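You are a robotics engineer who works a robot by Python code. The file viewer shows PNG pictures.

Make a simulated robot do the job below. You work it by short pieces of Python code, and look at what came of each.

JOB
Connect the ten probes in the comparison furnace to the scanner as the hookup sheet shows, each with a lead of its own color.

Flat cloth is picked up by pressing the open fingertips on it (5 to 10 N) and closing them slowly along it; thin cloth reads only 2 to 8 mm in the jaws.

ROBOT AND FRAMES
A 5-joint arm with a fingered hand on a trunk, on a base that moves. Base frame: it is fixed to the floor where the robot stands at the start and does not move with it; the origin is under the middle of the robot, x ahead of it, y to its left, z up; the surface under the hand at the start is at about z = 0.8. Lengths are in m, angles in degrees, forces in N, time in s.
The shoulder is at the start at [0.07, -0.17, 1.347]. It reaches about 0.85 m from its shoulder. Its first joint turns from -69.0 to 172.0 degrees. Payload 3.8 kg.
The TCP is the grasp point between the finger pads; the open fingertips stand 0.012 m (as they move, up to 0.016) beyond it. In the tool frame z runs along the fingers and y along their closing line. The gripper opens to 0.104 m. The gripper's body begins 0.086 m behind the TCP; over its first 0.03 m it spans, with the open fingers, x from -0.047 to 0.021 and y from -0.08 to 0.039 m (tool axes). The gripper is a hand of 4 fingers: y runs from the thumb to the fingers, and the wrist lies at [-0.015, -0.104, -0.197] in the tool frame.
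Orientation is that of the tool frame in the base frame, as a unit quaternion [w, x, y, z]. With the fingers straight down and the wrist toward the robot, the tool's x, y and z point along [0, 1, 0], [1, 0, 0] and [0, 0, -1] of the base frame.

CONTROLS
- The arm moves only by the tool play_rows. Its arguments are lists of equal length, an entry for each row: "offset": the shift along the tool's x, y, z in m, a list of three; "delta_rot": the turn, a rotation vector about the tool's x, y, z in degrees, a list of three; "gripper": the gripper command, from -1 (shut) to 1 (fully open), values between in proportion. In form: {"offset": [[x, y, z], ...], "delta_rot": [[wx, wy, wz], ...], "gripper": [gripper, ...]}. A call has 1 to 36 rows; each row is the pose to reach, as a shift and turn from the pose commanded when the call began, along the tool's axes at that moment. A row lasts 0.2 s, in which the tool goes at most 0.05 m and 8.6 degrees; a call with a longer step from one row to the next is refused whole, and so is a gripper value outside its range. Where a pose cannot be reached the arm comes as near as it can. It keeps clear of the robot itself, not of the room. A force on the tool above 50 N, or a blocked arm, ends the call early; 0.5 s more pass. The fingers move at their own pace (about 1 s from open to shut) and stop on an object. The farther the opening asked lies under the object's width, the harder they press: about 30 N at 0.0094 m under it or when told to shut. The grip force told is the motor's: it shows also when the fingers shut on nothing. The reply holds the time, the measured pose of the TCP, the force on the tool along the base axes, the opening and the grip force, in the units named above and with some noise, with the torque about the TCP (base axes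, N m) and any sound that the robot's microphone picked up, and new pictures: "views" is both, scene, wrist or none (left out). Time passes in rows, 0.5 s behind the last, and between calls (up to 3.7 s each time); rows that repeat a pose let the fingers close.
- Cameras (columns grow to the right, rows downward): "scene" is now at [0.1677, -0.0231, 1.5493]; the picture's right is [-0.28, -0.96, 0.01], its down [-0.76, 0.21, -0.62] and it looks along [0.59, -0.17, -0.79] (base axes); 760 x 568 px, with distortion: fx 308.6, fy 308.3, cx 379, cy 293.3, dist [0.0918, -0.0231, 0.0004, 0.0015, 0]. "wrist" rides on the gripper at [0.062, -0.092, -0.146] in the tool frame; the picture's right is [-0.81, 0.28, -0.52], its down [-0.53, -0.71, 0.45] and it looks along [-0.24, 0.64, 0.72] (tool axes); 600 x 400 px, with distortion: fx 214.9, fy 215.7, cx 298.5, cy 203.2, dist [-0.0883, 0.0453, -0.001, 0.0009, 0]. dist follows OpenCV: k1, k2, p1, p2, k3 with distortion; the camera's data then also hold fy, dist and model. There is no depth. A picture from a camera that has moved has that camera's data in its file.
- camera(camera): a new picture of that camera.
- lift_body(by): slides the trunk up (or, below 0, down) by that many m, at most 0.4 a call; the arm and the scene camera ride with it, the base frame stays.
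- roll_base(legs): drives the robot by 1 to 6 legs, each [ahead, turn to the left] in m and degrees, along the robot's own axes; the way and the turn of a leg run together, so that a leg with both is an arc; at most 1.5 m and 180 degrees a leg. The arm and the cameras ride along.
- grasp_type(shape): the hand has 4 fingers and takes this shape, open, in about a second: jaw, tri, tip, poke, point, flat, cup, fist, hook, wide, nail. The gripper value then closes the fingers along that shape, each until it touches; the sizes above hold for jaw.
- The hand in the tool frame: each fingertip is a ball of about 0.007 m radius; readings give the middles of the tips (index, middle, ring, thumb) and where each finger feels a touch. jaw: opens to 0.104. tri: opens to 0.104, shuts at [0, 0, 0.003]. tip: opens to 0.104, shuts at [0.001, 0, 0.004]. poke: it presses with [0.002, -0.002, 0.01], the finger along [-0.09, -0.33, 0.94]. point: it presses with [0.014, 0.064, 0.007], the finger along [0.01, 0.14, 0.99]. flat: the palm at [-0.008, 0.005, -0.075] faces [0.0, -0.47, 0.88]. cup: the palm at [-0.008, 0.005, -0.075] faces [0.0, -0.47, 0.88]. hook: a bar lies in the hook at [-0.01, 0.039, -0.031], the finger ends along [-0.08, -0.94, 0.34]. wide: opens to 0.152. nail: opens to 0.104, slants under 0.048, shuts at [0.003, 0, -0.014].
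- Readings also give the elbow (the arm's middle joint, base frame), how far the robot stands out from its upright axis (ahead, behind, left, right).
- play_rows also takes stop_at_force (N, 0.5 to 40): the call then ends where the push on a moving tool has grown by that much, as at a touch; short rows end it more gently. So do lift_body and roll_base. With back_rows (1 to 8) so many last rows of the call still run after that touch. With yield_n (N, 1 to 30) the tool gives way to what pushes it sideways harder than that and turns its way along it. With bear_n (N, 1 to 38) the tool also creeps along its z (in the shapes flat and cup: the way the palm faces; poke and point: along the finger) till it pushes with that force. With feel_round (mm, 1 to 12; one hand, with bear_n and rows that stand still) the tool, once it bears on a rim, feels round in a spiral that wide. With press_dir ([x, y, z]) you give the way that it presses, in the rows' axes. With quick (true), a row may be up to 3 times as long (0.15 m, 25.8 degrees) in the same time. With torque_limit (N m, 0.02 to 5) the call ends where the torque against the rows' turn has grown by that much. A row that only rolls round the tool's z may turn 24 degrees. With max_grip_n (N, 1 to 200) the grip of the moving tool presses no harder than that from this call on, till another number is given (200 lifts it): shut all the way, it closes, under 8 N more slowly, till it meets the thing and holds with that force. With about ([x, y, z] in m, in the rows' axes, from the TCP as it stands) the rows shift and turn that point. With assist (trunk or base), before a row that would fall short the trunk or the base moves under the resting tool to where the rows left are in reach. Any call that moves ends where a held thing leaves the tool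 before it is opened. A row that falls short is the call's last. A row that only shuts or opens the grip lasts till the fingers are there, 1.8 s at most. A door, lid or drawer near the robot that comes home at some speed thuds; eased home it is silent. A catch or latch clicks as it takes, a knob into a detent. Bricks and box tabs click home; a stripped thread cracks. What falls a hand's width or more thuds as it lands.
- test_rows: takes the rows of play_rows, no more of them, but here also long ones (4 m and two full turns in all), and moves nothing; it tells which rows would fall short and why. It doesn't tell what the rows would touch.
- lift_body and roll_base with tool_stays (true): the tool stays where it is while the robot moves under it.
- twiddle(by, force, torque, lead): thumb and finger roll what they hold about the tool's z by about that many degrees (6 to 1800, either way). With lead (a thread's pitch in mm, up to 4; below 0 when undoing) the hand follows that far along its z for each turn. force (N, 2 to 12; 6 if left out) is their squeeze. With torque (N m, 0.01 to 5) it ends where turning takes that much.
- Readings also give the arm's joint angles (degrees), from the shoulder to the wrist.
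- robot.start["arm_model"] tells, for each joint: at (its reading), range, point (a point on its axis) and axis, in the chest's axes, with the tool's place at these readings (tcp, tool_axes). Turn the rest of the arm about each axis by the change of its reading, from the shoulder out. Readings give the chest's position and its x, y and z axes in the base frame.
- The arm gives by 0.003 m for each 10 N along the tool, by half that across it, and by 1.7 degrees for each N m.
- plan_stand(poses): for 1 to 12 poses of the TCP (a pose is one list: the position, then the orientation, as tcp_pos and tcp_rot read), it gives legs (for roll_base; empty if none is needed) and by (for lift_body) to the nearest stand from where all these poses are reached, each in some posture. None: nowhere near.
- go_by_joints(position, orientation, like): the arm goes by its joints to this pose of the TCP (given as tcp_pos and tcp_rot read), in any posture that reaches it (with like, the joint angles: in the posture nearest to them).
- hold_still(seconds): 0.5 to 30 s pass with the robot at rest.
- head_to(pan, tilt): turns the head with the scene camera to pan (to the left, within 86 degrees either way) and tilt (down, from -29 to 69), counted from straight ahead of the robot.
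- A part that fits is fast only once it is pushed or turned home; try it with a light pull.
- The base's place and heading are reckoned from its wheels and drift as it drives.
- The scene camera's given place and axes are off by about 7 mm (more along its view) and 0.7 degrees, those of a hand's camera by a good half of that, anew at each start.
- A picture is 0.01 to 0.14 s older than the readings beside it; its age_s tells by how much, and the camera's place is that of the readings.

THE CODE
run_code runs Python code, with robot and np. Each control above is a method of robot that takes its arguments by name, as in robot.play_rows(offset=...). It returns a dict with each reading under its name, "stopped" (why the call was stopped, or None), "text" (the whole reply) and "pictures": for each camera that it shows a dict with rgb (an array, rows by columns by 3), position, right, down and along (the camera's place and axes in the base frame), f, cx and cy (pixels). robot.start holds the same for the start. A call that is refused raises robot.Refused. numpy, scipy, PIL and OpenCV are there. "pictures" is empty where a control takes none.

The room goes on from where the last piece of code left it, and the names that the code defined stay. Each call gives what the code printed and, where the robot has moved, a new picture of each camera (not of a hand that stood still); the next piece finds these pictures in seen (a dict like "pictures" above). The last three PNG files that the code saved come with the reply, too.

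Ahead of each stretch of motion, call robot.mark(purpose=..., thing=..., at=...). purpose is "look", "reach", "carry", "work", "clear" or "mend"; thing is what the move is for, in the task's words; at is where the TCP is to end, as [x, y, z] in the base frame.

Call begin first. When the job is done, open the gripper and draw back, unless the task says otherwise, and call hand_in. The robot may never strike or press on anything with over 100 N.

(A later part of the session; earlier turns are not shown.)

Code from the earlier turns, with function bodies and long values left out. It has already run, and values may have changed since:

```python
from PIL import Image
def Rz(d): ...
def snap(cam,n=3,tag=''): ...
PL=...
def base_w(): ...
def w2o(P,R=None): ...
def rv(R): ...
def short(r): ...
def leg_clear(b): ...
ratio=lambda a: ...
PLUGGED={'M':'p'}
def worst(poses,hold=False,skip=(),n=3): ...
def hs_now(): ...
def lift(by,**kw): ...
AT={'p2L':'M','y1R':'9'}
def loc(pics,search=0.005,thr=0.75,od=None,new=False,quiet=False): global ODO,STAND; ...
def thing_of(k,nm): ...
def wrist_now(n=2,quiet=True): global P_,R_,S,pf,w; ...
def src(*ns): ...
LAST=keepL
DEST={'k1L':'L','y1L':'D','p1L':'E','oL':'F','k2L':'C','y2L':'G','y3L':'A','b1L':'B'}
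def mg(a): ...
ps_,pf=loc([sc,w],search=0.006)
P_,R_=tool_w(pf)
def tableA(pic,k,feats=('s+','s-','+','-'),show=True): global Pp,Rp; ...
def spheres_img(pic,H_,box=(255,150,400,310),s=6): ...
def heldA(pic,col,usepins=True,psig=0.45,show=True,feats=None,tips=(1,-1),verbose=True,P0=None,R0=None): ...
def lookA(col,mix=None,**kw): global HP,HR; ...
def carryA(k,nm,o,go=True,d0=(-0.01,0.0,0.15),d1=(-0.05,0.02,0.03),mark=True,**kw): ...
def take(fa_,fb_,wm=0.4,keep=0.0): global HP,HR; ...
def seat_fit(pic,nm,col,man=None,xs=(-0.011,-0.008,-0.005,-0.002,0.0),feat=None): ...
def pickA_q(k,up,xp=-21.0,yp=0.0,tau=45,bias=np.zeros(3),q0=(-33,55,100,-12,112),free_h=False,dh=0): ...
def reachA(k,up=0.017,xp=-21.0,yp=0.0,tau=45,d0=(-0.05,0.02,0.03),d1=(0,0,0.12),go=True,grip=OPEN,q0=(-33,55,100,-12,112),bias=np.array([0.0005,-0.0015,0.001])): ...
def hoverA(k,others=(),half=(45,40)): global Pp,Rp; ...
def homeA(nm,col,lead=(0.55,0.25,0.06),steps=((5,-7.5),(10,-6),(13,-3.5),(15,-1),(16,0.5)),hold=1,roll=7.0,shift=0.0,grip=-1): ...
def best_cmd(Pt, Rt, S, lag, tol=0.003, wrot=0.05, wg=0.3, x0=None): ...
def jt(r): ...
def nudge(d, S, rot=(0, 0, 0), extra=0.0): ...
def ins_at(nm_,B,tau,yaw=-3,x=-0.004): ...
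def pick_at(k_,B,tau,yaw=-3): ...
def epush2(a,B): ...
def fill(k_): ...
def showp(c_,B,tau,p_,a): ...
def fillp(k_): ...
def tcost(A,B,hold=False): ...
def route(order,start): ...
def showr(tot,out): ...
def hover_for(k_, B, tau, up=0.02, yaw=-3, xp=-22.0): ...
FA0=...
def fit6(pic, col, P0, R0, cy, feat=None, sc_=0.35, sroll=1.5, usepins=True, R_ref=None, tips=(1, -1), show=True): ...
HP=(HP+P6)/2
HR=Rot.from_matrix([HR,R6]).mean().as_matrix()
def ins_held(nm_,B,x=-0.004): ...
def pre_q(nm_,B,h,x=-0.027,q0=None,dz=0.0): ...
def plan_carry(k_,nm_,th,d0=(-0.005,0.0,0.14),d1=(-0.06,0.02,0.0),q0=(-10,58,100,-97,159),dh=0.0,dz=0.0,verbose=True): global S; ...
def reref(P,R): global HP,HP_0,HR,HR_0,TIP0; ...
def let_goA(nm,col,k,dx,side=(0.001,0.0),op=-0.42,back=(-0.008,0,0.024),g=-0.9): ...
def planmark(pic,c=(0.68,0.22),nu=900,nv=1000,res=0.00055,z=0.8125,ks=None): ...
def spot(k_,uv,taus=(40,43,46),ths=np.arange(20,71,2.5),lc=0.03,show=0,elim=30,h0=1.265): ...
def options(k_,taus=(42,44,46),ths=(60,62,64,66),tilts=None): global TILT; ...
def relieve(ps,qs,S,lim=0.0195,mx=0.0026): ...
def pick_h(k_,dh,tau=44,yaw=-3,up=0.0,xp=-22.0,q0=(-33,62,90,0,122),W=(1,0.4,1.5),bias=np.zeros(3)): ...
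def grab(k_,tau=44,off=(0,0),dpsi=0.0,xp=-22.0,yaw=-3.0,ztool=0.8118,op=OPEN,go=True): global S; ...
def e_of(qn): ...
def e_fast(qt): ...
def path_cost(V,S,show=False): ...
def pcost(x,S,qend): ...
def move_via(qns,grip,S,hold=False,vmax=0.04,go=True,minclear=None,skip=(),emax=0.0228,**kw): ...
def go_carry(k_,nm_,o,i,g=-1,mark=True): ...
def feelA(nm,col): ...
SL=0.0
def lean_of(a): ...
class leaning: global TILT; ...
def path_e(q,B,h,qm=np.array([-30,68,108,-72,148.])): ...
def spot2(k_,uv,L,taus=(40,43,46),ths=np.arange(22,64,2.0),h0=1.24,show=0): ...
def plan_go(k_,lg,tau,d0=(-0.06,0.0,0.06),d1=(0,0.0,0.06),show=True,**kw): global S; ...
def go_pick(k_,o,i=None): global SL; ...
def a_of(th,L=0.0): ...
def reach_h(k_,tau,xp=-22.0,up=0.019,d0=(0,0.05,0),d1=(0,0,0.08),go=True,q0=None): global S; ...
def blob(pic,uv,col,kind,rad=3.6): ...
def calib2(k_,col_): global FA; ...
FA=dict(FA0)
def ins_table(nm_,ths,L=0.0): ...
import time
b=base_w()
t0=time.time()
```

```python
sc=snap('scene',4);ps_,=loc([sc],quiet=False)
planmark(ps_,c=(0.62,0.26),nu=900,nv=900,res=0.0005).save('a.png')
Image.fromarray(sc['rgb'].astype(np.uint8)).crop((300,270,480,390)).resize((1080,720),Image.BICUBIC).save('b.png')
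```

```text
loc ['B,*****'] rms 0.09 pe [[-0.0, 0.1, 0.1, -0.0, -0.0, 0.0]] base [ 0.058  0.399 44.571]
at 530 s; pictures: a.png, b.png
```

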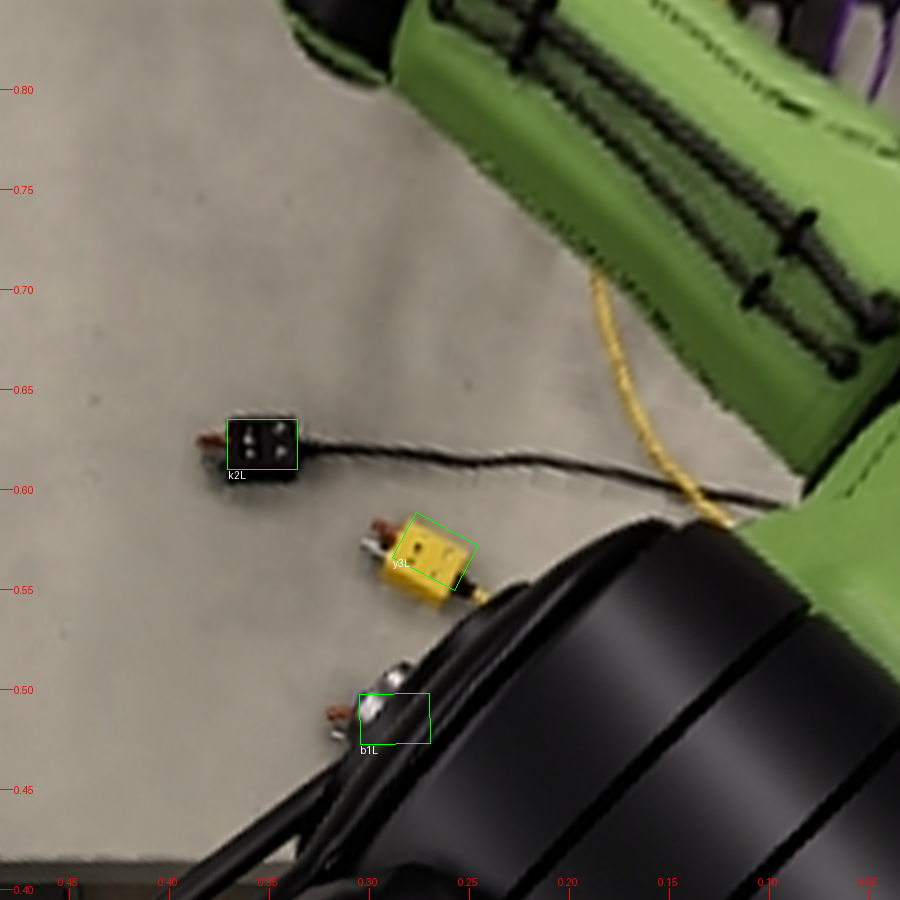

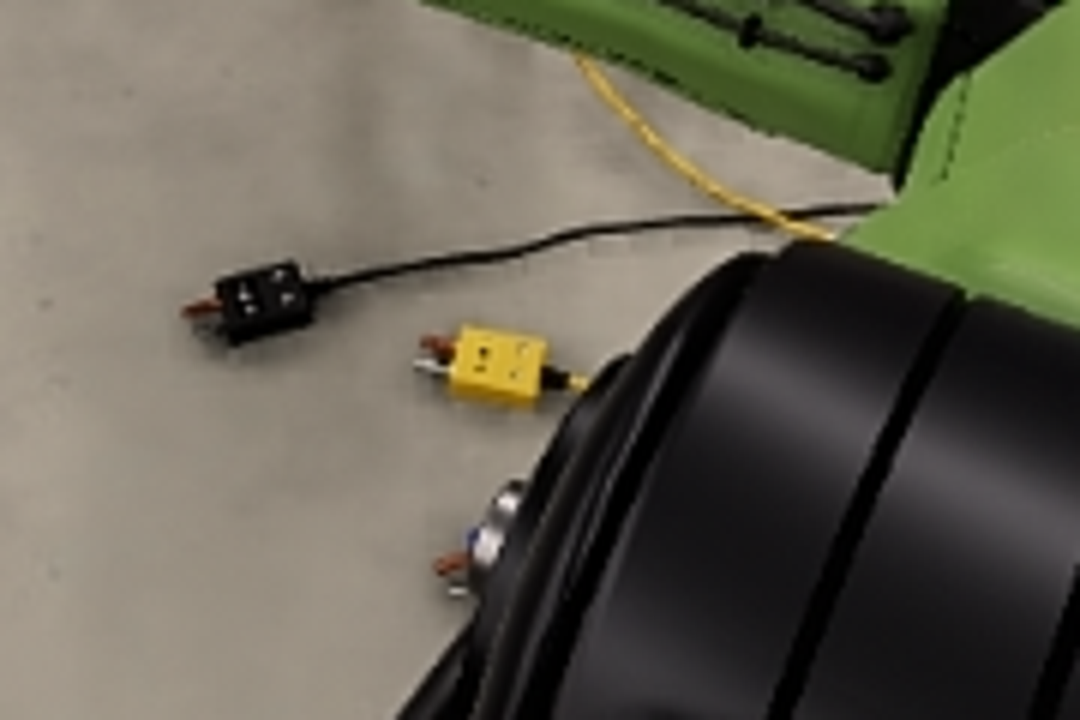

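```python
PL['y3L']=(0.567,0.269,61.0);PL['b1L']=(0.4855,0.291,90.4)
b=base_w();t0=time.time()
for L in (0.035,0.06,0.085):
    uv=b[:2]+L*np.array([np.cos(np.radians(40)),np.sin(np.radians(40))])
    print('L',L,uv.round(3),[ (th,float(round(leg_clear(np.array([uv[0],uv[1],th])),3))) for th in (-10,0,10,22,26,30,40,50)])
    for k_ in ('b1L','y3L'):
        for tau in (43,):
            s_=''
            for th in range(-12,40,4):
                B=(uv[0],uv[1],th)
                with leaning(a_of(th,L)):
                    for a in pick_at(k_,B,tau):
                        if a['q'][4]>0: s_+='\n     %d a %.2f h %.3f e %.0f pe %.0f m %.0f r %.2f %s'%(th,a_of(th,L),a['h'],a['ep']*1e3,path_e(a['q'],B,a['h'])*1e3,mg(a),ratio(a),a['q'].round())
            print('  ',k_,tau,s_)
```

```text
L 0.035 [0.085 0.421] [(-10, 0.081), (0, 0.095), (10, 0.096), (22, 0.082), (26, 0.074), (30, 0.066), (40, 0.078), (50, 0.079)]
   b1L 43 
     8 a 0.92 h 1.134 e 14 pe 22 m 5 r 0.05 [-44.  80. 139. -23. 116.]
     12 a 0.96 h 1.184 e 17 pe 24 m 13 r 0.07 [-47.  68. 131. -18. 107.]
     16 a 1.00 h 1.230 e 19 pe 24 m 17 r 0.11 [-49.  59. 123. -11. 100.]
     20 a 0.97 h 1.271 e 18 pe 25 m 17 r 0.16 [-49.  52. 116.  -6.  95.]
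     24 a 0.93 h 1.310 e 17 pe 25 m 18 r 0.23 [-48.  45. 107.   0.  92.]
     28 a 0.81 h 1.349 e 15 pe 23 m 20 r 0.31 [-46.  39.  99.   5.  88.]
     32 a 0.68 h 1.391 e 14 pe 22 m 22 r 0.43 [-44.  34.  89.  12.  85.]
     36 a 0.55 h 1.437 e 14 pe 22 m 26 r 0.55 [-39.  29.  76.  19.  83.]
   y3L 43 
     16 a 1.00 h 1.435 e 9 pe 17 m 40 r 1.13 [-20.  18.  77.  -3.  78.]
L 0.06 [0.104 0.437] [(-10, 0.056), (0, 0.076), (10, 0.074), (22, 0.058), (26, 0.05), (30, 0.05), (40, 0.059), (50, 0.057)]
   b1L 43 
     4 a 0.93 h 1.127 e 14 pe 22 m 4 r 0.04 [-44.  83. 140. -21. 116.]
     8 a 0.97 h 1.176 e 16 pe 24 m 11 r 0.06 [-48.  71. 133. -16. 107.]
     12 a 0.99 h 1.218 e 18 pe 25 m 16 r 0.09 [-50.  62. 126. -11. 100.]
     16 a 0.96 h 1.256 e 17 pe 24 m 15 r 0.13 [-51.  55. 119.  -6.  96.]
     20 a 0.90 h 1.292 e 16 pe 23 m 16 r 0.18 [-50.  49. 112.  -1.  92.]
     24 a 0.78 h 1.327 e 13 pe 21 m 17 r 0.25 [-49.  43. 104.   4.  89.]
     28 a 0.65 h 1.364 e 12 pe 20 m 19 r 0.34 [-47.  37.  96.   9.  86.]
     32 a 0.52 h 1.406 e 12 pe 20 m 22 r 0.45 [-44.  32.  85.  15.  83.]
     36 a 0.39 h 1.451 e 14 pe 21 m 26 r 0.58 [-39.  27.  72.  23.  81.]
   y3L 43 
     12 a 0.99 h 1.292 e 21 pe 23 m 30 r 0.65 [-32.  31. 114. -27.  89.]
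     16 a 0.96 h 1.461 e 9 pe 18 m 40 r 1.09 [-19.  18.  70.   5.  78.]
L 0.085 [0.124 0.453] [(-10, 0.039), (0, 0.056), (10, 0.052), (22, 0.035), (26, 0.029), (30, 0.034), (40, 0.04), (50, 0.036)]
   b1L 43 
     0 a 0.94 h 1.121 e 14 pe 22 m 4 r 0.04 [-45.  85. 140. -19. 116.]
     4 a 0.98 h 1.168 e 16 pe 24 m 10 r 0.05 [-49.  74. 134. -15. 107.]
     8 a 0.98 h 1.208 e 16 pe 25 m 15 r 0.07 [-51.  66. 128. -10. 100.]
     12 a 0.95 h 1.243 e 16 pe 24 m 14 r 0.11 [-52.  59. 121.  -5.  96.]
     16 a 0.87 h 1.276 e 14 pe 23 m 14 r 0.15 [-52.  52. 115.  -1.  92.]
     20 a 0.75 h 1.308 e 12 pe 21 m 14 r 0.20 [-52.  46. 109.   3.  89.]
     24 a 0.62 h 1.342 e 10 pe 19 m 16 r 0.27 [-50.  41. 102.   7.  86.]
     28 a 0.49 h 1.379 e 10 pe 19 m 18 r 0.36 [-48.  35.  93.  12.  84.]
     32 a 0.36 h 1.419 e 12 pe 19 m 21 r 0.48 [-45.  30.  82.  18.  81.]
     36 a 0.23 h 1.464 e 15 pe 22 m 26 r 0.61 [-40.  25.  68.  26.  79.]
   y3L 43 
     12 a 0.95 h 1.356 e 17 pe 21 m 35 r 0.81 [-31.  26. 100. -14.  84.]
at 530 s; pictures: none, as the robot has not moved
```

```python
k='k2L';nm=DEST[k];col='k';tau=42
wrist_now(2,True)
o=plan_go(k,[[0.035,float(38-base_w()[2])]],tau,d0=(-0.06,0.0,0.05))
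```

```text
stand [ 0.085  0.422 38.   ] a 0.49 pick q [-36.  46.  97.  -7. 101.] hover q [-38.  51. 102. -12. 106.] dh 0.099 e 15
[ -3.  57.  90. -92. 152.] [0.814 0.205 0.877] z [ 0.71 -0.06 -0.71] cam [0.75 0.31 1.02] e 9 r 0.37
[ -8.  59.  94. -92. 150.] [0.801 0.208 0.882] z [ 0.69 -0.05 -0.72] cam [0.74 0.31 1.02] e 8 r 0.36
[-12.  62.  99. -92. 147.] [0.788 0.213 0.884] z [ 0.66 -0.04 -0.75] cam [0.72 0.32 1.02] e 7 r 0.35
[-17.  63. 103. -91. 145.] [0.773 0.221 0.882] z [ 0.63 -0.02 -0.77] cam [0.7  0.33 1.01] e 6 r 0.35
[-20.  65. 107. -90. 142.] [0.758 0.232 0.878] z [ 0.6   0.01 -0.8 ] cam [0.68 0.34 1.01] e 5 r 0.35
[-24.  66. 110. -88. 140.] [0.743 0.245 0.871] z [ 0.56  0.04 -0.83] cam [0.66 0.35 1.  ] e 4 r 0.35
[-27.  67. 113. -85. 137.] [0.727 0.258 0.862] z [ 0.51  0.08 -0.86] cam [0.64 0.36 0.99] e 2 r 0.37
[-30.  68. 115. -81. 135.] [0.711 0.273 0.851] z [ 0.45  0.12 -0.88] cam [0.62 0.36 0.99] e 1 r 0.40
[-33.  68. 116. -76. 132.] [0.694 0.288 0.84 ] z [ 0.38  0.16 -0.91] cam [0.6  0.37 0.98] e 3 r 0.46
[-35.  68. 117. -70. 129.] [0.676 0.304 0.827] z [ 0.3   0.2  -0.93] cam [0.58 0.37 0.97] e 5 r 0.55
[-37.  67. 117. -63. 127.] [0.668 0.328 0.816] z [ 0.24  0.28 -0.93] cam [0.57 0.38 0.97] e 13 r 0.61
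[-39.  66. 117. -56. 124.] [0.653 0.349 0.8  ] z [ 0.17  0.34 -0.93] cam [0.56 0.38 0.96] e 16 r 0.54
[-40.  65. 116. -48. 121.] [0.638 0.363 0.784] z [ 0.11  0.39 -0.91] cam [0.55 0.38 0.94] e 16 r 0.43
[-40.  64. 114. -40. 119.] [0.626 0.373 0.77 ] z [ 0.05  0.44 -0.9 ] cam [0.54 0.37 0.93] e 16 r 0.35
[-41.  62. 111. -33. 116.] [0.616 0.38  0.758] z [ 0.01  0.49 -0.87] cam [0.53 0.37 0.92] e 16 r 0.31
[-40.  59. 108. -25. 114.] [0.609 0.384 0.748] z [-0.03  0.54 -0.84] cam [0.52 0.36 0.91] e 16 r 0.28
[-40.  57. 104. -17. 112.] [0.604 0.386 0.738] z [-0.05  0.59 -0.81] cam [0.52 0.34 0.9 ] e 17 r 0.27
[-39.  55. 101. -12. 110.] [0.602 0.386 0.732] z [-0.06  0.62 -0.78] cam [0.52 0.34 0.89] e 17 r 0.27
[-39.  54. 100. -10. 109.] [0.602 0.386 0.729] z [-0.06  0.64 -0.77] cam [0.52 0.33 0.89] e 17 r 0.27
[('table', -35, 10, 17), ('plugG', 17, 3, 0), ('plugH', 19, 0, 0)]
swing [('table', -35, 10, 0), ('plugF', 148, 10, 5), ('plugG', 157, 10, 5)] sink [('table', -35, 10, 0), ('plugF', 137, 2, 4), ('plugG', 150, 10, 3)] end [0.623 0.344 0.831] legs 0.078
at 530 s; pictures: scene, wrist
```

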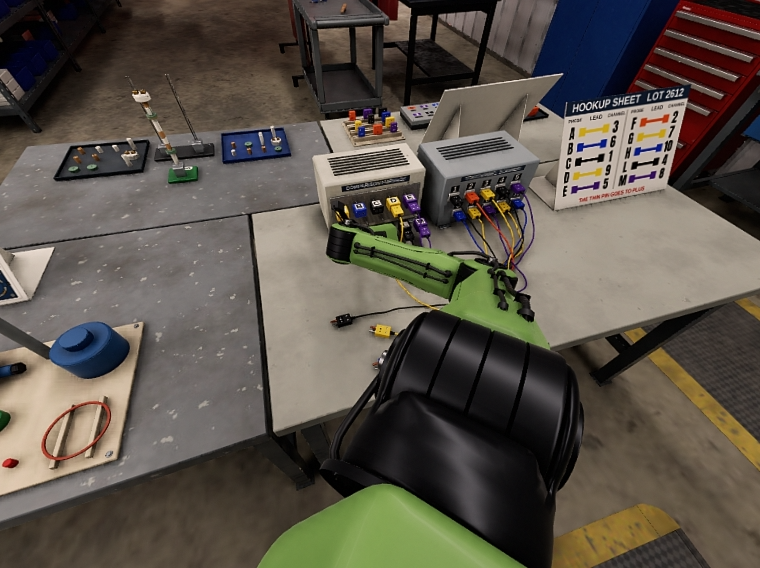

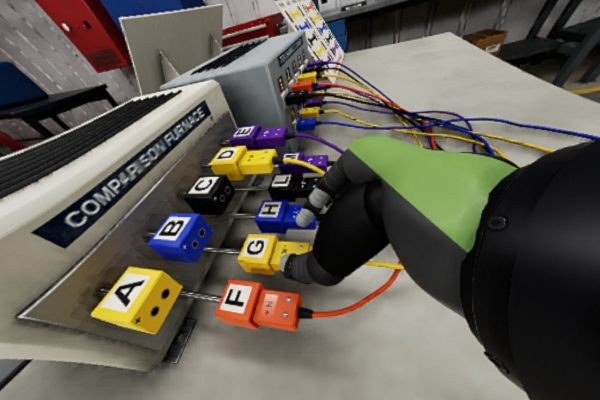

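```python
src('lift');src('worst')
print(worst([(P_+[0,0,0.099*t],R_) for t in np.linspace(0,1,11)]), worst([(P_+[0,0,0.099*t],R_) for t in np.linspace(0.3,1,8)],n=5))
```

```text
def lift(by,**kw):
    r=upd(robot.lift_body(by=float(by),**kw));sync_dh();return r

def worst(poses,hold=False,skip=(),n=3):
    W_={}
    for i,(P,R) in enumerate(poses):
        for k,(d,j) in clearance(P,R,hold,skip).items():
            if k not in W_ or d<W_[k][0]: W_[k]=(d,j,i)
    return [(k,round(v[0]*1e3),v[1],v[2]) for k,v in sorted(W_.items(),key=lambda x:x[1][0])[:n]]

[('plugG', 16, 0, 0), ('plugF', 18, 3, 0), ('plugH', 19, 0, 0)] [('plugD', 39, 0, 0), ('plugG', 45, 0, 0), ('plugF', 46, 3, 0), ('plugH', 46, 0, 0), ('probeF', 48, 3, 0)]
at 530 s; pictures: none, as the robot has not moved
```

```python
u,v,psi=PL[k];robot.mark(purpose='reach',thing=thing_of(k,DEST[k]),at=w2o(np.array([u,v,0.811])).tolist())
r=lift(0.099);short(r)
wrist_now(2,True)
o=plan_go(k,[[0.035,float(38-base_w()[2])]],tau,d0=(-0.08,0.02,0.0),d1=(0,0,0.06))
```

```text
t 531.4 F [ 0.5 -0.9  0.2] now [ 0.5 -0.9  0.2] T [-0.02, 0.01, 0.03] tilt [1.12 0.75] w 0.0312 0.0 [ -3.8  56.7  92.7 -95.  156.2] []
stand [ 0.085  0.422 38.   ] a 0.49 pick q [-36.  46.  97.  -7. 101.] hover q [-38.  51. 102. -13. 106.] dh -0.001 e 15
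[ -3.  57.  90. -91. 152.] [0.812 0.209 0.972] z [ 0.7  -0.05 -0.71] cam [0.75 0.31 1.12] e 9 r 0.38
[ -8.  58.  94. -91. 150.] [0.798 0.213 0.971] z [ 0.68 -0.03 -0.73] cam [0.73 0.32 1.11] e 8 r 0.37
[-12.  60.  98. -90. 147.] [0.783 0.22  0.969] z [ 0.65 -0.01 -0.76] cam [0.71 0.32 1.11] e 7 r 0.37
[-17.  61. 102. -89. 145.] [0.768 0.228 0.965] z [ 0.62  0.02 -0.78] cam [0.69 0.33 1.1 ] e 5 r 0.37
[-21.  63. 106. -87. 143.] [0.752 0.238 0.96 ] z [ 0.58  0.05 -0.81] cam [0.67 0.34 1.1 ] e 4 r 0.37
[-24.  64. 109. -85. 140.] [0.737 0.25  0.954] z [ 0.54  0.08 -0.84] cam [0.65 0.35 1.09] e 2 r 0.38
[-27.  65. 112. -82. 138.] [0.721 0.262 0.946] z [ 0.49  0.12 -0.86] cam [0.63 0.35 1.08] e 0 r 0.40
[-30.  66. 114. -78. 135.] [0.706 0.276 0.939] z [ 0.43  0.16 -0.89] cam [0.61 0.36 1.08] e 2 r 0.43
[-33.  66. 116. -74. 133.] [0.69 0.29 0.93] z [ 0.36  0.19 -0.91] cam [0.6  0.36 1.07] e 5 r 0.49
[-35.  66. 117. -68. 130.] [0.676 0.307 0.921] z [ 0.29  0.23 -0.93] cam [0.58 0.37 1.07] e 8 r 0.57
[-37.  66. 117. -62. 127.] [0.667 0.329 0.911] z [ 0.23  0.3  -0.93] cam [0.57 0.38 1.06] e 15 r 0.61
[-39.  66. 117. -55. 125.] [0.652 0.35  0.896] z [ 0.16  0.35 -0.92] cam [0.56 0.38 1.05] e 17 r 0.53
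[-40.  65. 115. -47. 122.] [0.638 0.364 0.882] z [ 0.1   0.4  -0.91] cam [0.55 0.38 1.04] e 17 r 0.42
[-41.  64. 113. -40. 119.] [0.626 0.374 0.869] z [ 0.05  0.45 -0.89] cam [0.54 0.37 1.03] e 17 r 0.35
[-41.  62. 111. -32. 117.] [0.616 0.382 0.858] z [ 0.    0.5  -0.87] cam [0.53 0.37 1.02] e 17 r 0.30
[-41.  60. 108. -25. 114.] [0.609 0.386 0.848] z [-0.03  0.54 -0.84] cam [0.52 0.36 1.01] e 18 r 0.28
[-40.  57. 104. -17. 112.] [0.605 0.388 0.838] z [-0.05  0.59 -0.8 ] cam [0.52 0.35 1.  ] e 18 r 0.27
[-39.  55. 101. -12. 110.] [0.603 0.388 0.831] z [-0.06  0.62 -0.78] cam [0.52 0.34 0.99] e 18 r 0.27
[-39.  54. 100. -10. 109.] [0.603 0.388 0.828] z [-0.06  0.64 -0.77] cam [0.52 0.33 0.99] e 18 r 0.27
[('table', 19, 0, 18), ('plugD', 71, 0, 0), ('probeB', 86, 3, 0)]
swing [('table', 19, 0, 0), ('plugF', 137, 2, 5), ('plugG', 154, 10, 5)] sink [('table', 18, 0, 5), ('plugF', 137, 2, 5), ('plugG', 153, 10, 5)] end [0.624 0.346 0.83 ] legs 0.078
at 531 s; pictures: scene, wrist
```

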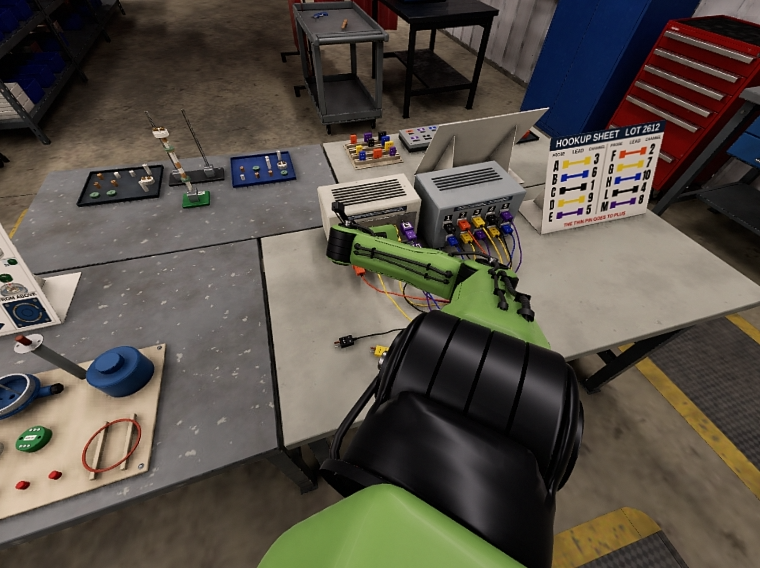

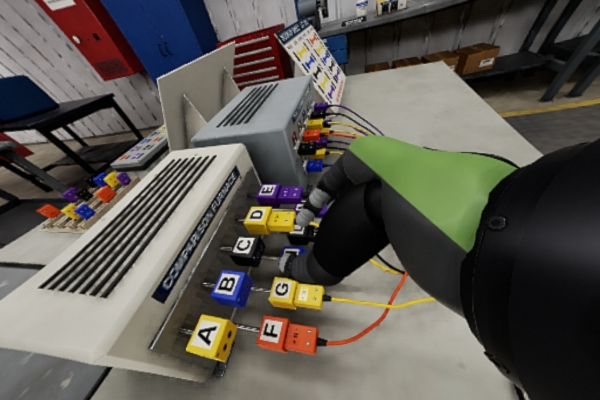

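```python
ok=go_pick(k,o,12);print(ok,base_w(),SL)
```

```text
path rows 14 offset [9, 8, 7, 5, 4, 2, 0, 2, 5, 8, 15, 17, 17, 17] min ratio 0.37 min sv 0.060  clear [('plugD', 71, 0, 0), ('table', 73, 0, 13), ('probeB', 86, 3, 0)] 
t 534.9 F [ 0.1 -0.5  0.1] now [ 0.1 -0.5  0.1] T [-0.03, 0.0, 0.0] tilt [1.1  0.74] w 0.0332 0.1 [-38.3  63.1 118.5 -51.7 119. ] []
drove [[0.035, -6.591]] None tilt [1.17 0.75] F [ 0.4 -0.   0.1]
loc ['A,*****', 'A,B,******'] rms 0.18 pe [[-0.6, 0.3, 0.4, -0.1, 0.0, 0.0], [0.6, -0.3, -0.0, -0.0, 0.0, -0.0]] base [ 0.083  0.424 38.045]
tool [0.6531 0.3207 0.8859] model-seen [ 0.3 -1.5 -0.3] hs 1.329 base off wheels [-0.    -0.001 -0.024]
frame offsets [[0.4, -2.3, 0.1], [0.7, 0.1, 1.1]]
True [ 0.0826  0.4242 38.0454] 0.07
at 536 s; pictures: scene, wrist, b.png
```

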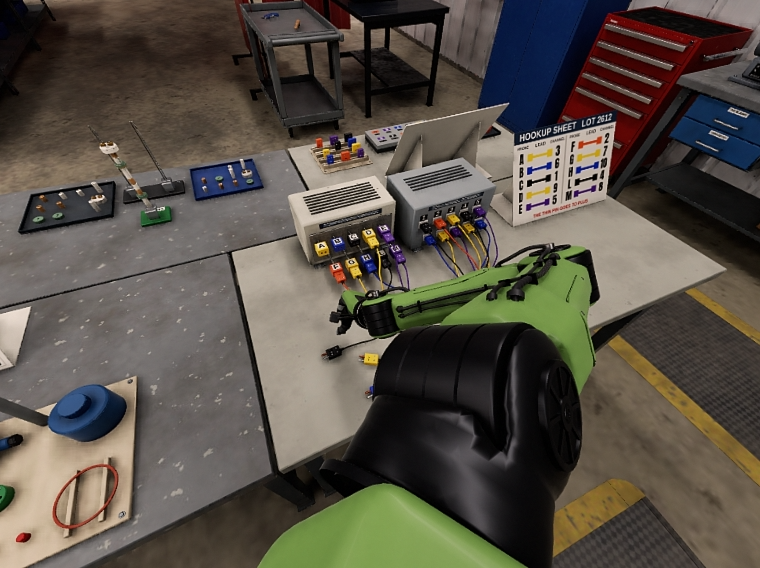

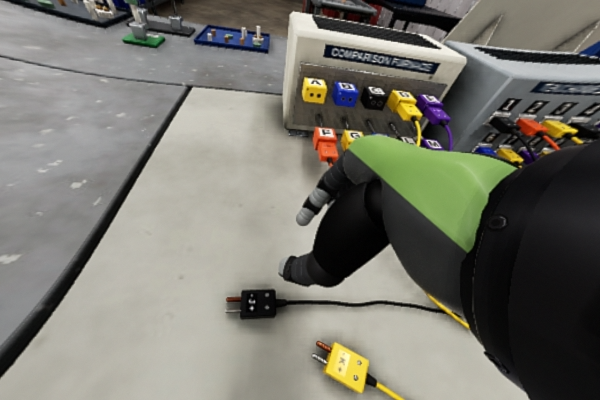

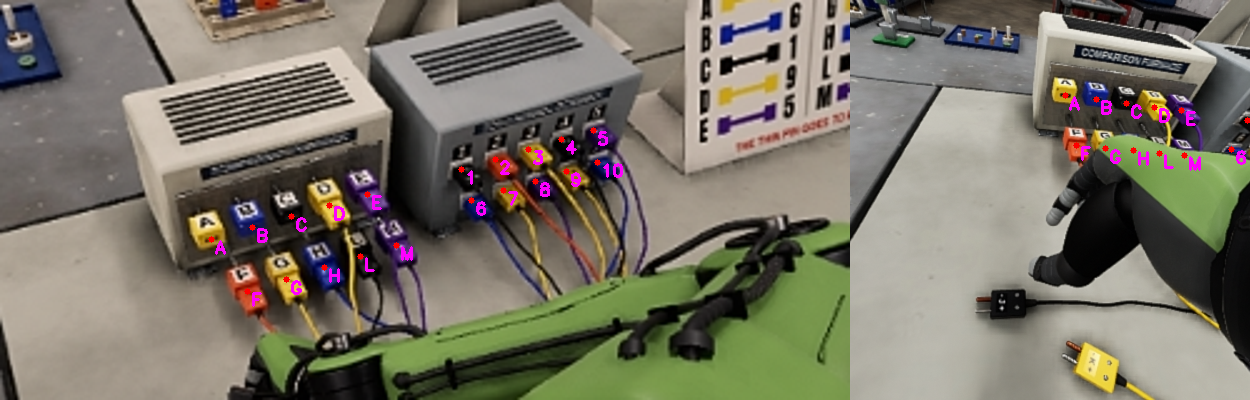

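```python
old=PL[k]
tableA(pf,'y3L');Image.open('a.png').save('c.png')
tableA(pf,k)
print(old)
r=reach_h(k,tau,-22.0,d0=(-0.02,0.03,-0.02),d1=(0,0,0.05),go=False,q0=o['pick']['q'])
```

```text
y3L [ 0.5655  0.2702 62.3176] moved [-1.5  1.2  1.3] res {'s+': [0.9, 0.6], 's-': [0.2, -0.1], '+': [-0.3, -0.2], '-': [-0.4, -0.1]}
tip centre in plug frame [ 70.2 -53.8  75.7] hand turn [-1.5 20.8  7.8] [0.8871 0.8857 0.8864 1.3333]
k2L [ 0.624   0.3528 91.3495] moved [ 1.4 -0.5  1.3] res {'s+': [0.3, -0.1], 's-': [0.3, 0.1], '+': [-0.7, 0.3], '-': [-0.1, -0.3]}
tip centre in plug frame [-48.2 -29.1  75.7] hand turn [  3.8  20.6 -20.9] [0.8871 0.8857 0.8864 1.3333]
(0.6226, 0.3533, 90.0)
pick [-35.  47.  95.  -4. 101.] [-0.8 -0.3 -0.3] e 19 r 0.32 hover [1.1 1.1 0.3] e 18
[-41.  66. 115. -43. 122.] [0.649 0.327 0.877] z [ 0.12  0.41 -0.91] cam [0.56 0.35 1.04] e 16 r 0.35
[-42.  66. 113. -36. 120.] [0.639 0.338 0.87 ] z [ 0.07  0.45 -0.89] cam [0.55 0.34 1.03] e 15 r 0.27
[-43.  66. 111. -28. 118.] [0.631 0.345 0.865] z [ 0.02  0.49 -0.87] cam [0.54 0.33 1.03] e 15 r 0.22
[-43.  65. 108. -20. 115.] [0.626 0.348 0.858] z [-0.01  0.53 -0.85] cam [0.54 0.32 1.02] e 15 r 0.20
[-42.  62. 104. -13. 112.] [0.624 0.348 0.848] z [-0.03  0.59 -0.81] cam [0.54 0.31 1.01] e 16 r 0.21
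[-40.  57.  99.  -8. 110.] [0.624 0.347 0.834] z [-0.01  0.63 -0.77] cam [0.53 0.3  0.99] e 17 r 0.24
[-39.  55.  98.  -6. 109.] [0.624 0.347 0.827] z [ 0.    0.65 -0.76] cam [0.53 0.3  0.98] e 18 r 0.26
[('table', 19, 0, 6), ('plugF', 123, 1, 0), ('plugG', 145, 1, 0)]
path rows 7 offset [16, 15, 15, 15, 16, 17, 18] min ratio 0.20 min sv 0.092 centres [0.4, 0.4, -0.8] clear [('table', 19, 0, 6), ('plugF', 123, 1, 0), ('plugG', 145, 1, 0)] 
NOT RUN
at 536 s; pictures: scene, wrist, c.png, a.png
```

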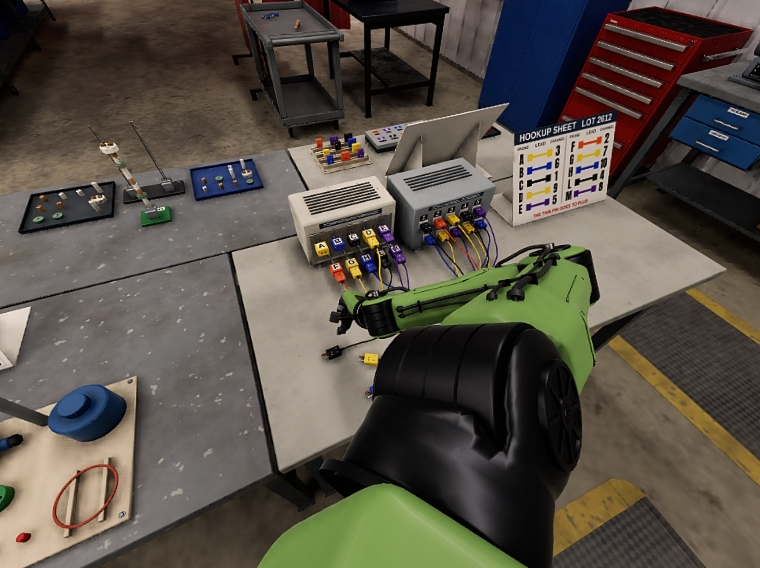

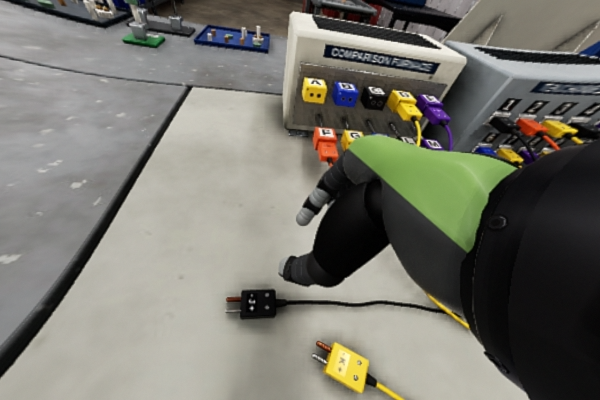

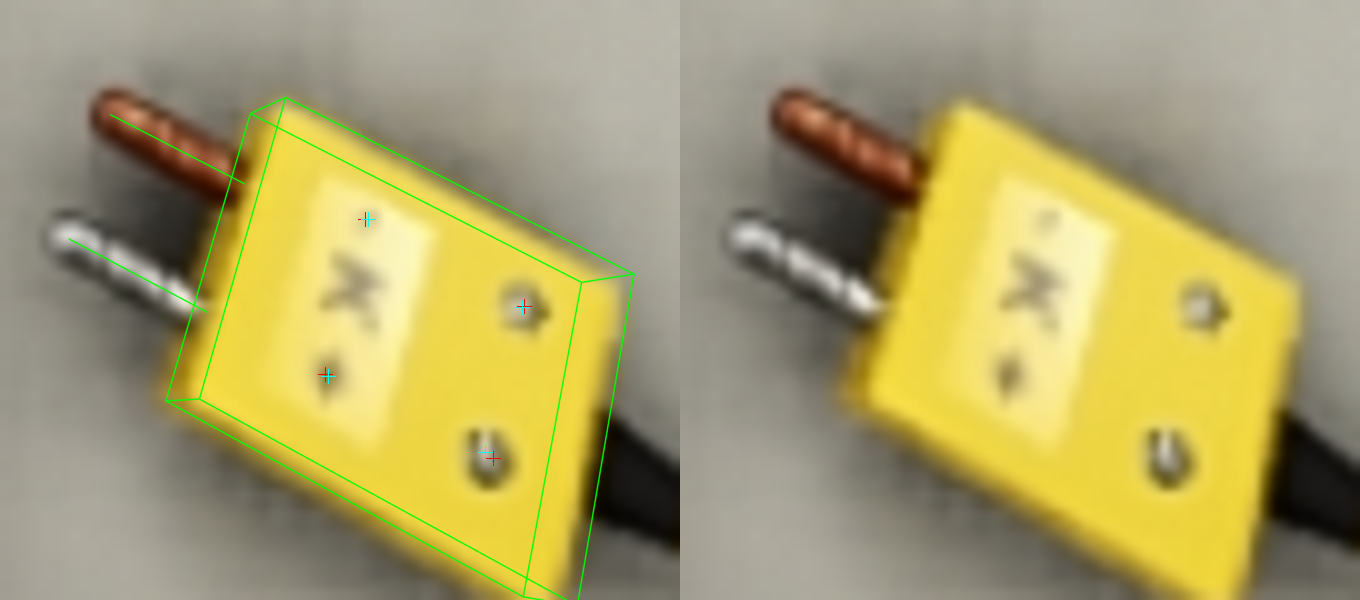

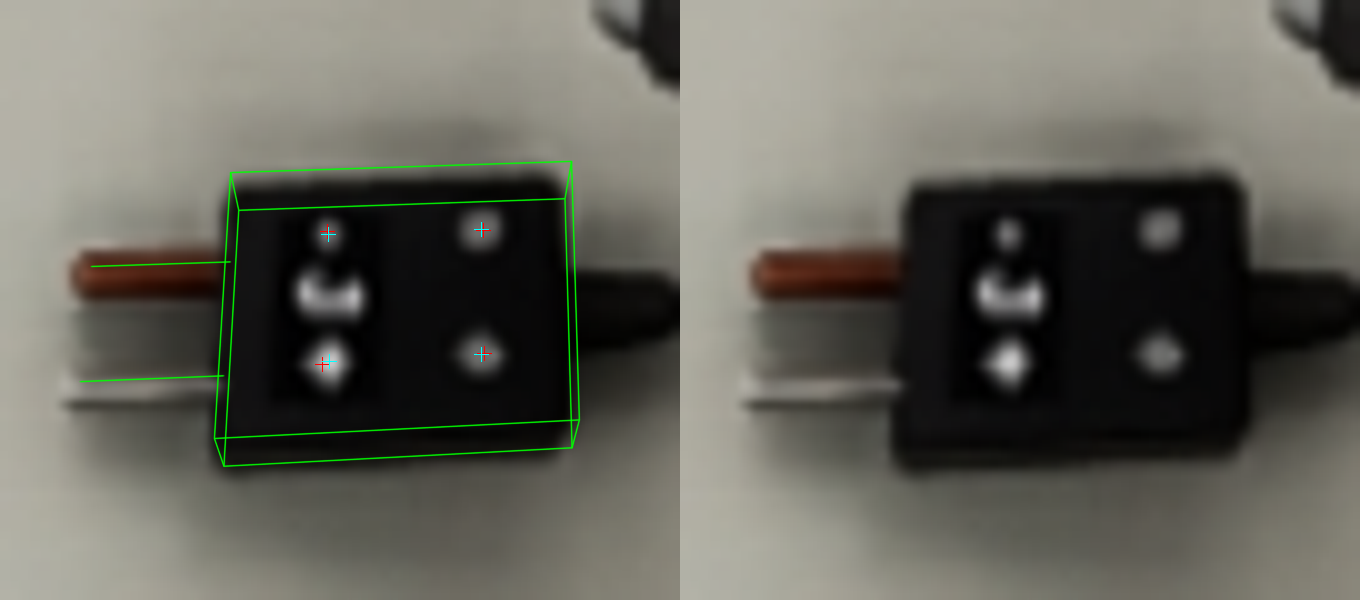

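```python
PL[k]=(0.6231,0.3541,90.8)
u,v,psi=PL['y3L'];d=Rz(psi)@np.array([0.0014,0.0009,0]);PL['y3L']=(u+d[0],v+d[1],psi)
r=reach_h(k,tau,-22.0,d0=(-0.025,0.03,-0.025),d1=(0,0,0.05),go=True,q0=o['pick']['q'])
hoverA(k)
```

```text
pick [-35.  46.  95.  -5. 101.] [-0.5 -0.2 -0.2] e 19 r 0.32 hover [1.3 1.5 0.4] e 18
path rows 7 offset [16, 16, 15, 15, 16, 17, 18] min ratio 0.21 min sv 0.092 centres [0.4, 0.4, -0.8] clear [('table', 18, 0, 6), ('plugF', 123, 1, 0), ('plugG', 145, 1, 0)] 
t 538.0 F [-0.2  0.1 -1.4] now [-0.2  0.1 -1.4] T [-0.03, 0.0, 0.01] tilt [1.15 0.7 ] w 0.0332 0.1 [-37.8  51.7 100.9 -10.1 105.6] []
loc ['A,B,'] rms 0.16 pe [[-0.1, 0.2, -0.1, -0.0, 0.0, 0.0]] base [ 0.082  0.424 38.038]
model-seen [-0.3 -3.2 -2.3] [0.8347 0.8337 0.8336 1.3327]
tips in plug frame [[-22.1, -24.5, 22.6], [-20.9, 25.6, 25.5]]
at 538 s; pictures: scene, wrist, a.png
```

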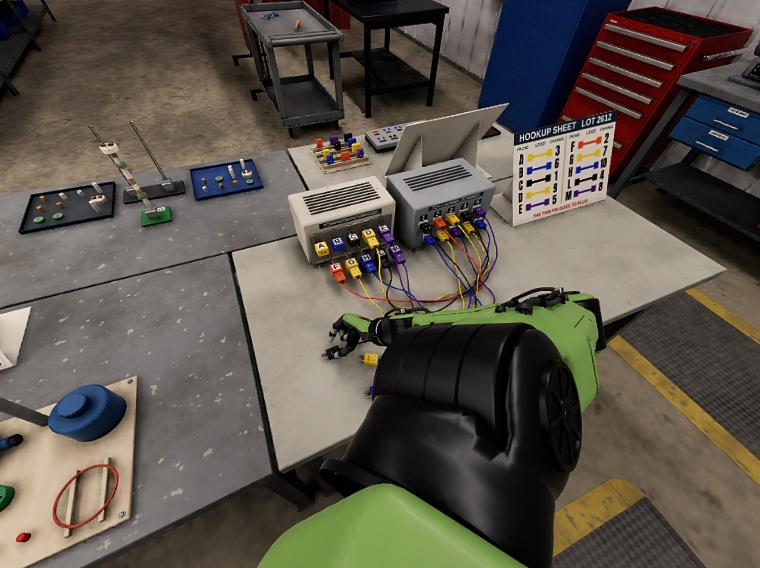

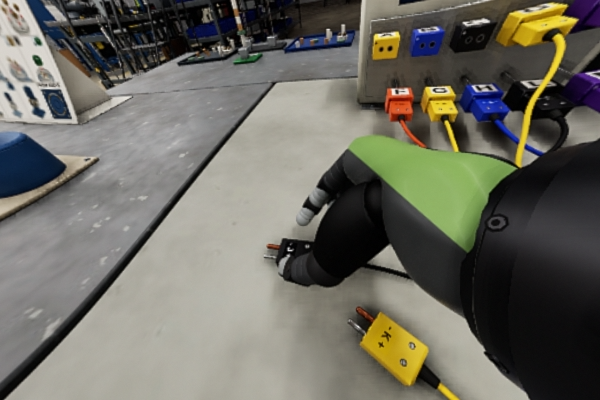

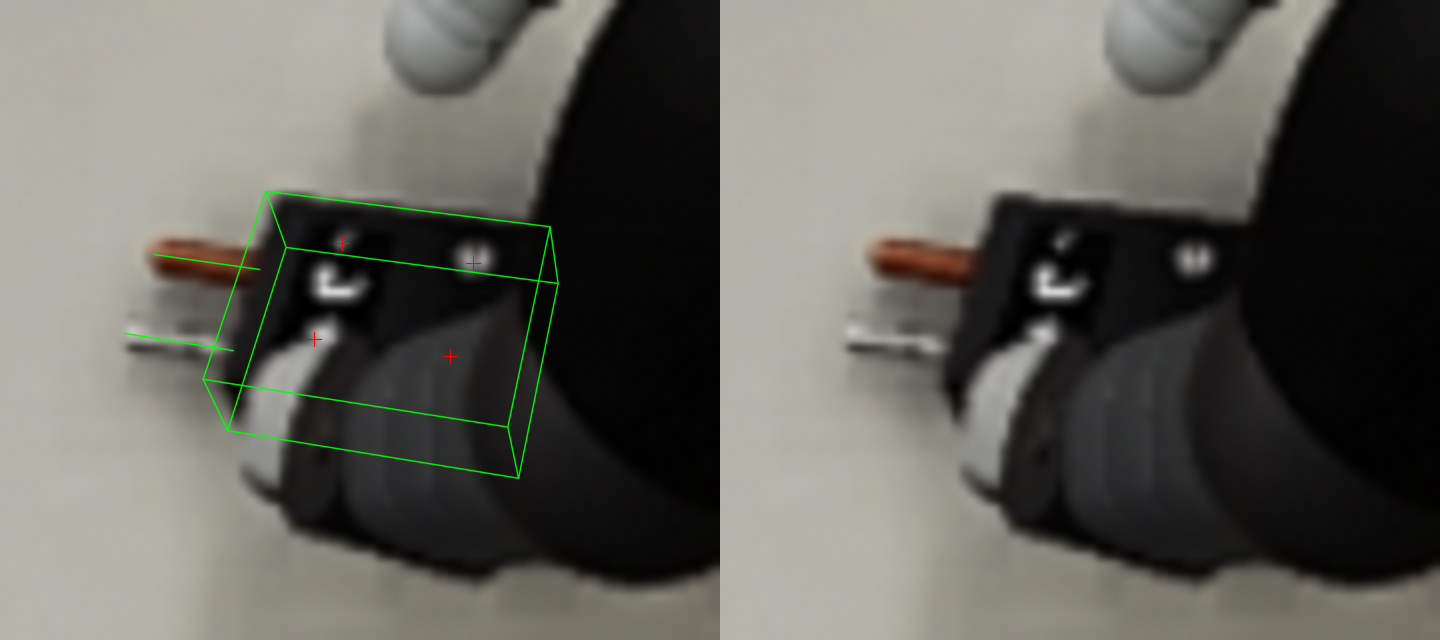

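```python
r=grab(k,tau,off=(-0.3,-0.3),dpsi=0.0,xp=-22.0,yaw=-3,ztool=0.8108)
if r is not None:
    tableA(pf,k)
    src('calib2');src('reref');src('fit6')
```

```text
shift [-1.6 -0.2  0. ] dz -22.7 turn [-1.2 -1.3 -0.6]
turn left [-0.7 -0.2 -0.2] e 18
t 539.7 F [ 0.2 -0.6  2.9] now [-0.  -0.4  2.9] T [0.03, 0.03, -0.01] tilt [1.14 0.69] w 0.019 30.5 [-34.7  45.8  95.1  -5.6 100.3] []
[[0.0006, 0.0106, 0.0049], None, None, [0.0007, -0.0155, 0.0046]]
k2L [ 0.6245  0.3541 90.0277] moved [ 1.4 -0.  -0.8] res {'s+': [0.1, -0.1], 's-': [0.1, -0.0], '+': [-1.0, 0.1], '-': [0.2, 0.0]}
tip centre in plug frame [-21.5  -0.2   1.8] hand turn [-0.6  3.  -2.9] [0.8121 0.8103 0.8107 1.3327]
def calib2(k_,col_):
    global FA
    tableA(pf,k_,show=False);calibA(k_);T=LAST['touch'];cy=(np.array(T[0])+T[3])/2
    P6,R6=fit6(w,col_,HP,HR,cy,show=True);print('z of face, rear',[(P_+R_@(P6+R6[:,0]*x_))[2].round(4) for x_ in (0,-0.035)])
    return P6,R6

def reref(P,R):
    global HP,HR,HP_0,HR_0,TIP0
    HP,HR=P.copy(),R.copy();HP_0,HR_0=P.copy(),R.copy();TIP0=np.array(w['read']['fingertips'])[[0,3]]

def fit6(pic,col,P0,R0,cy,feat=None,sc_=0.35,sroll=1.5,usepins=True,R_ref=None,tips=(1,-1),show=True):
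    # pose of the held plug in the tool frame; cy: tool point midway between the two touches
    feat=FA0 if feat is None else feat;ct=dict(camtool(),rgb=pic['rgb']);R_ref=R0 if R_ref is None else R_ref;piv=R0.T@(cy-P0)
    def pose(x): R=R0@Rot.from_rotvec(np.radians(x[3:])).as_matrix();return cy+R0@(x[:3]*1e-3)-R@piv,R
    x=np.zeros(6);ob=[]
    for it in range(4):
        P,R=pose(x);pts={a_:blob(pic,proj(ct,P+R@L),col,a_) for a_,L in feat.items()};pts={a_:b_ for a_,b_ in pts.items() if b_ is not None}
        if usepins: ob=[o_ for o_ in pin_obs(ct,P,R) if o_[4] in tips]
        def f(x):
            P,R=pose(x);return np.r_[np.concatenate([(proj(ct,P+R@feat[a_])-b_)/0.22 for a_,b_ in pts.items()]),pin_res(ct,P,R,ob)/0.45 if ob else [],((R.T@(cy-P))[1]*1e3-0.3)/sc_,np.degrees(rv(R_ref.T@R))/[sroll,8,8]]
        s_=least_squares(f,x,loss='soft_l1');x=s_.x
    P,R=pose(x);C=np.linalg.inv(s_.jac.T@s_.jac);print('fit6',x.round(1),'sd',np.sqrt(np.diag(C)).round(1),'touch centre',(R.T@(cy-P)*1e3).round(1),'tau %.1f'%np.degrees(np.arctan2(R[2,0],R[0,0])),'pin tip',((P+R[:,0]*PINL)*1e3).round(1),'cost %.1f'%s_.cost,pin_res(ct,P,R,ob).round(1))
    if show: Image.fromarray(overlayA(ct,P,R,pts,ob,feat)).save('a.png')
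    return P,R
at 540 s; pictures: scene, wrist, a.png
```

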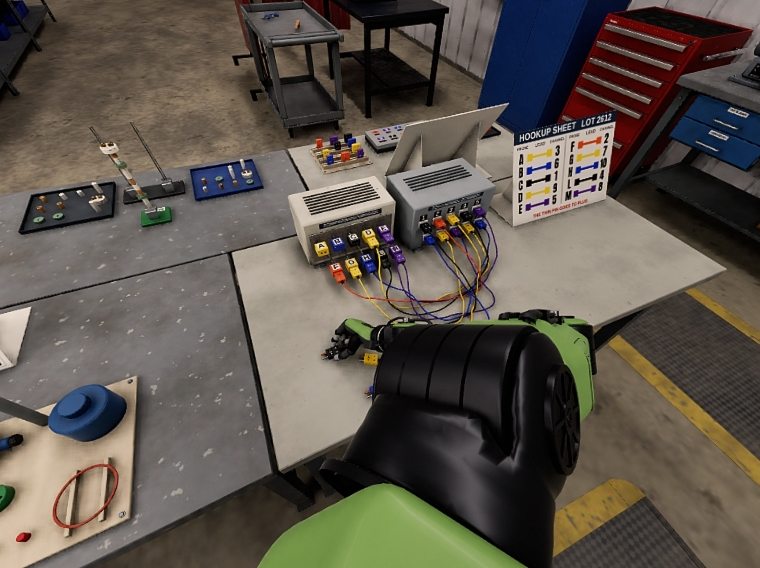

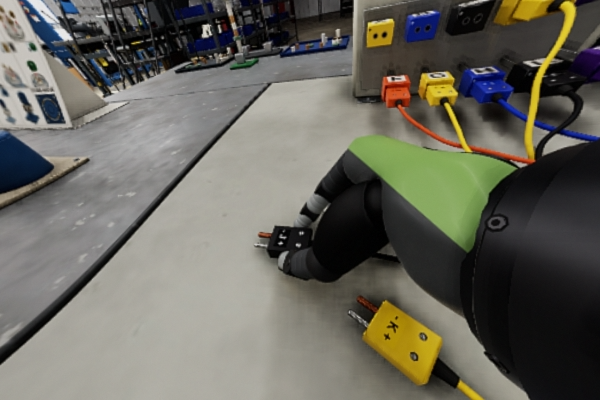

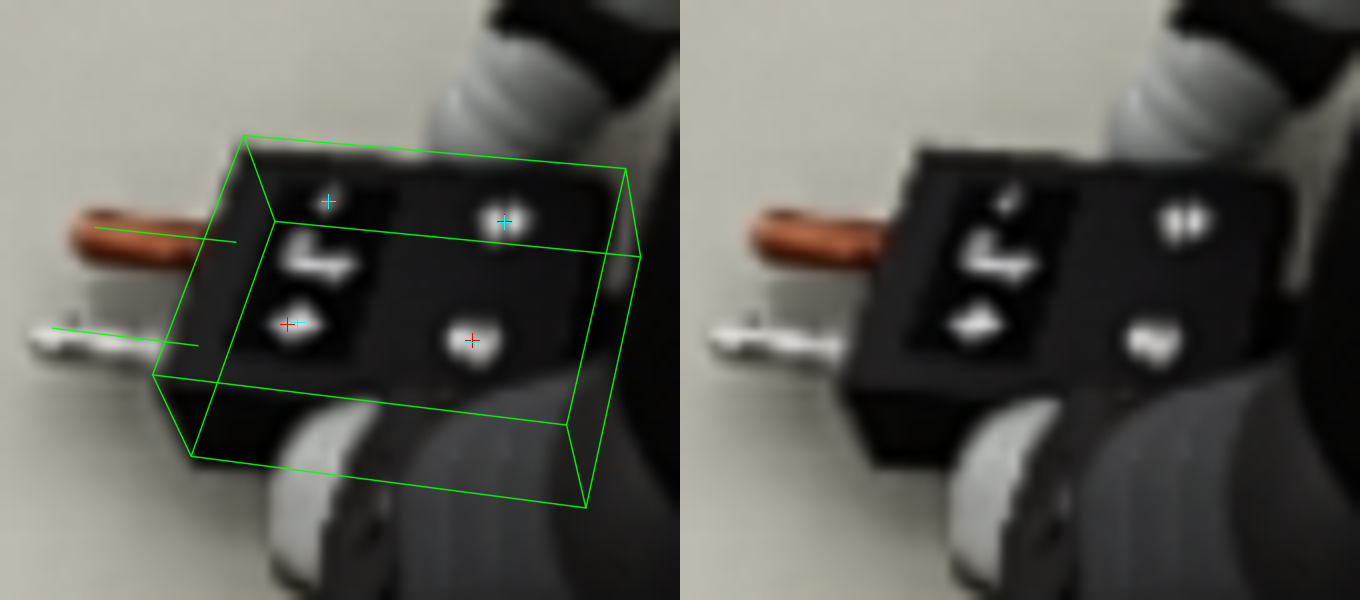

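```python
P6,R6=calib2(k,col)
print('table',(HP*1e3).round(1),'fit6',(P6*1e3).round(1),np.degrees(rv(HR.T@R6)).round(1))
print({a:np.round(np.array(FA[a])*1e3,1).tolist() for a in FA});print({a:np.round(np.array(FA0[a])*1e3,1).tolist() for a in FA0})
```

```text
k2L [ 0.6245  0.3541 90.0033] moved [ 0.  0. -0.] res {'s+': [0.1, -0.1], 's-': [0.1, -0.0], '+': [-1.0, 0.1], '-': [0.2, 0.0]}
tip centre in plug frame [-21.5  -0.2   1.8] hand turn [-0.6  3.  -2.9] [0.8121 0.8103 0.8107 1.3327]
shift from marks [1.  1.1 1.7] pin res [-0.5 -0.1  0.7  1.7  0.1  0.2 -0.3 -0.3]
{'s+': [-26.6, 5.8, 6.3], 's-': [-27.0, -6.3, 6.3], '+': [-11.7, 5.4, 6.3], '-': [-11.1, -7.2, 6.3]}
tips in plug [[-24.2, -15.5, 1.7], [-22.0, 19.1, 2.4]] tau 42.0 pin tip [26.6 -3.6 30.4]
fit6 [-0.4  1.2  1.7  0.6  1.5 -1.3] sd [0.3 0.4 0.6 1.1 1.1 0.6] touch centre [-21.7   0.5   0. ] tau 43.5 pin tip [26.7 -4.  29.5] cost 8.4 [-0.5 -0.1  0.7  1.8  0.1  0.2 -0.3 -0.6]
z of face, rear [np.float64(0.8074), np.float64(0.8083)]
table [16.  -2.5 20.8] fit6 [16.3 -3.2 19.7] [ 0.6  1.5 -1.3]
{'s+': [-26.6, 5.8, 6.3], 's-': [-27.0, -6.3, 6.3], '+': [-11.7, 5.4, 6.3], '-': [-11.1, -7.2, 6.3]}
{'s+': [-27.0, 5.7, 6.4], 's-': [-27.2, -6.5, 6.4], '+': [-11.6, 5.6, 6.4], '-': [-11.2, -7.2, 6.4]}
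at 540 s; pictures: a.png
```

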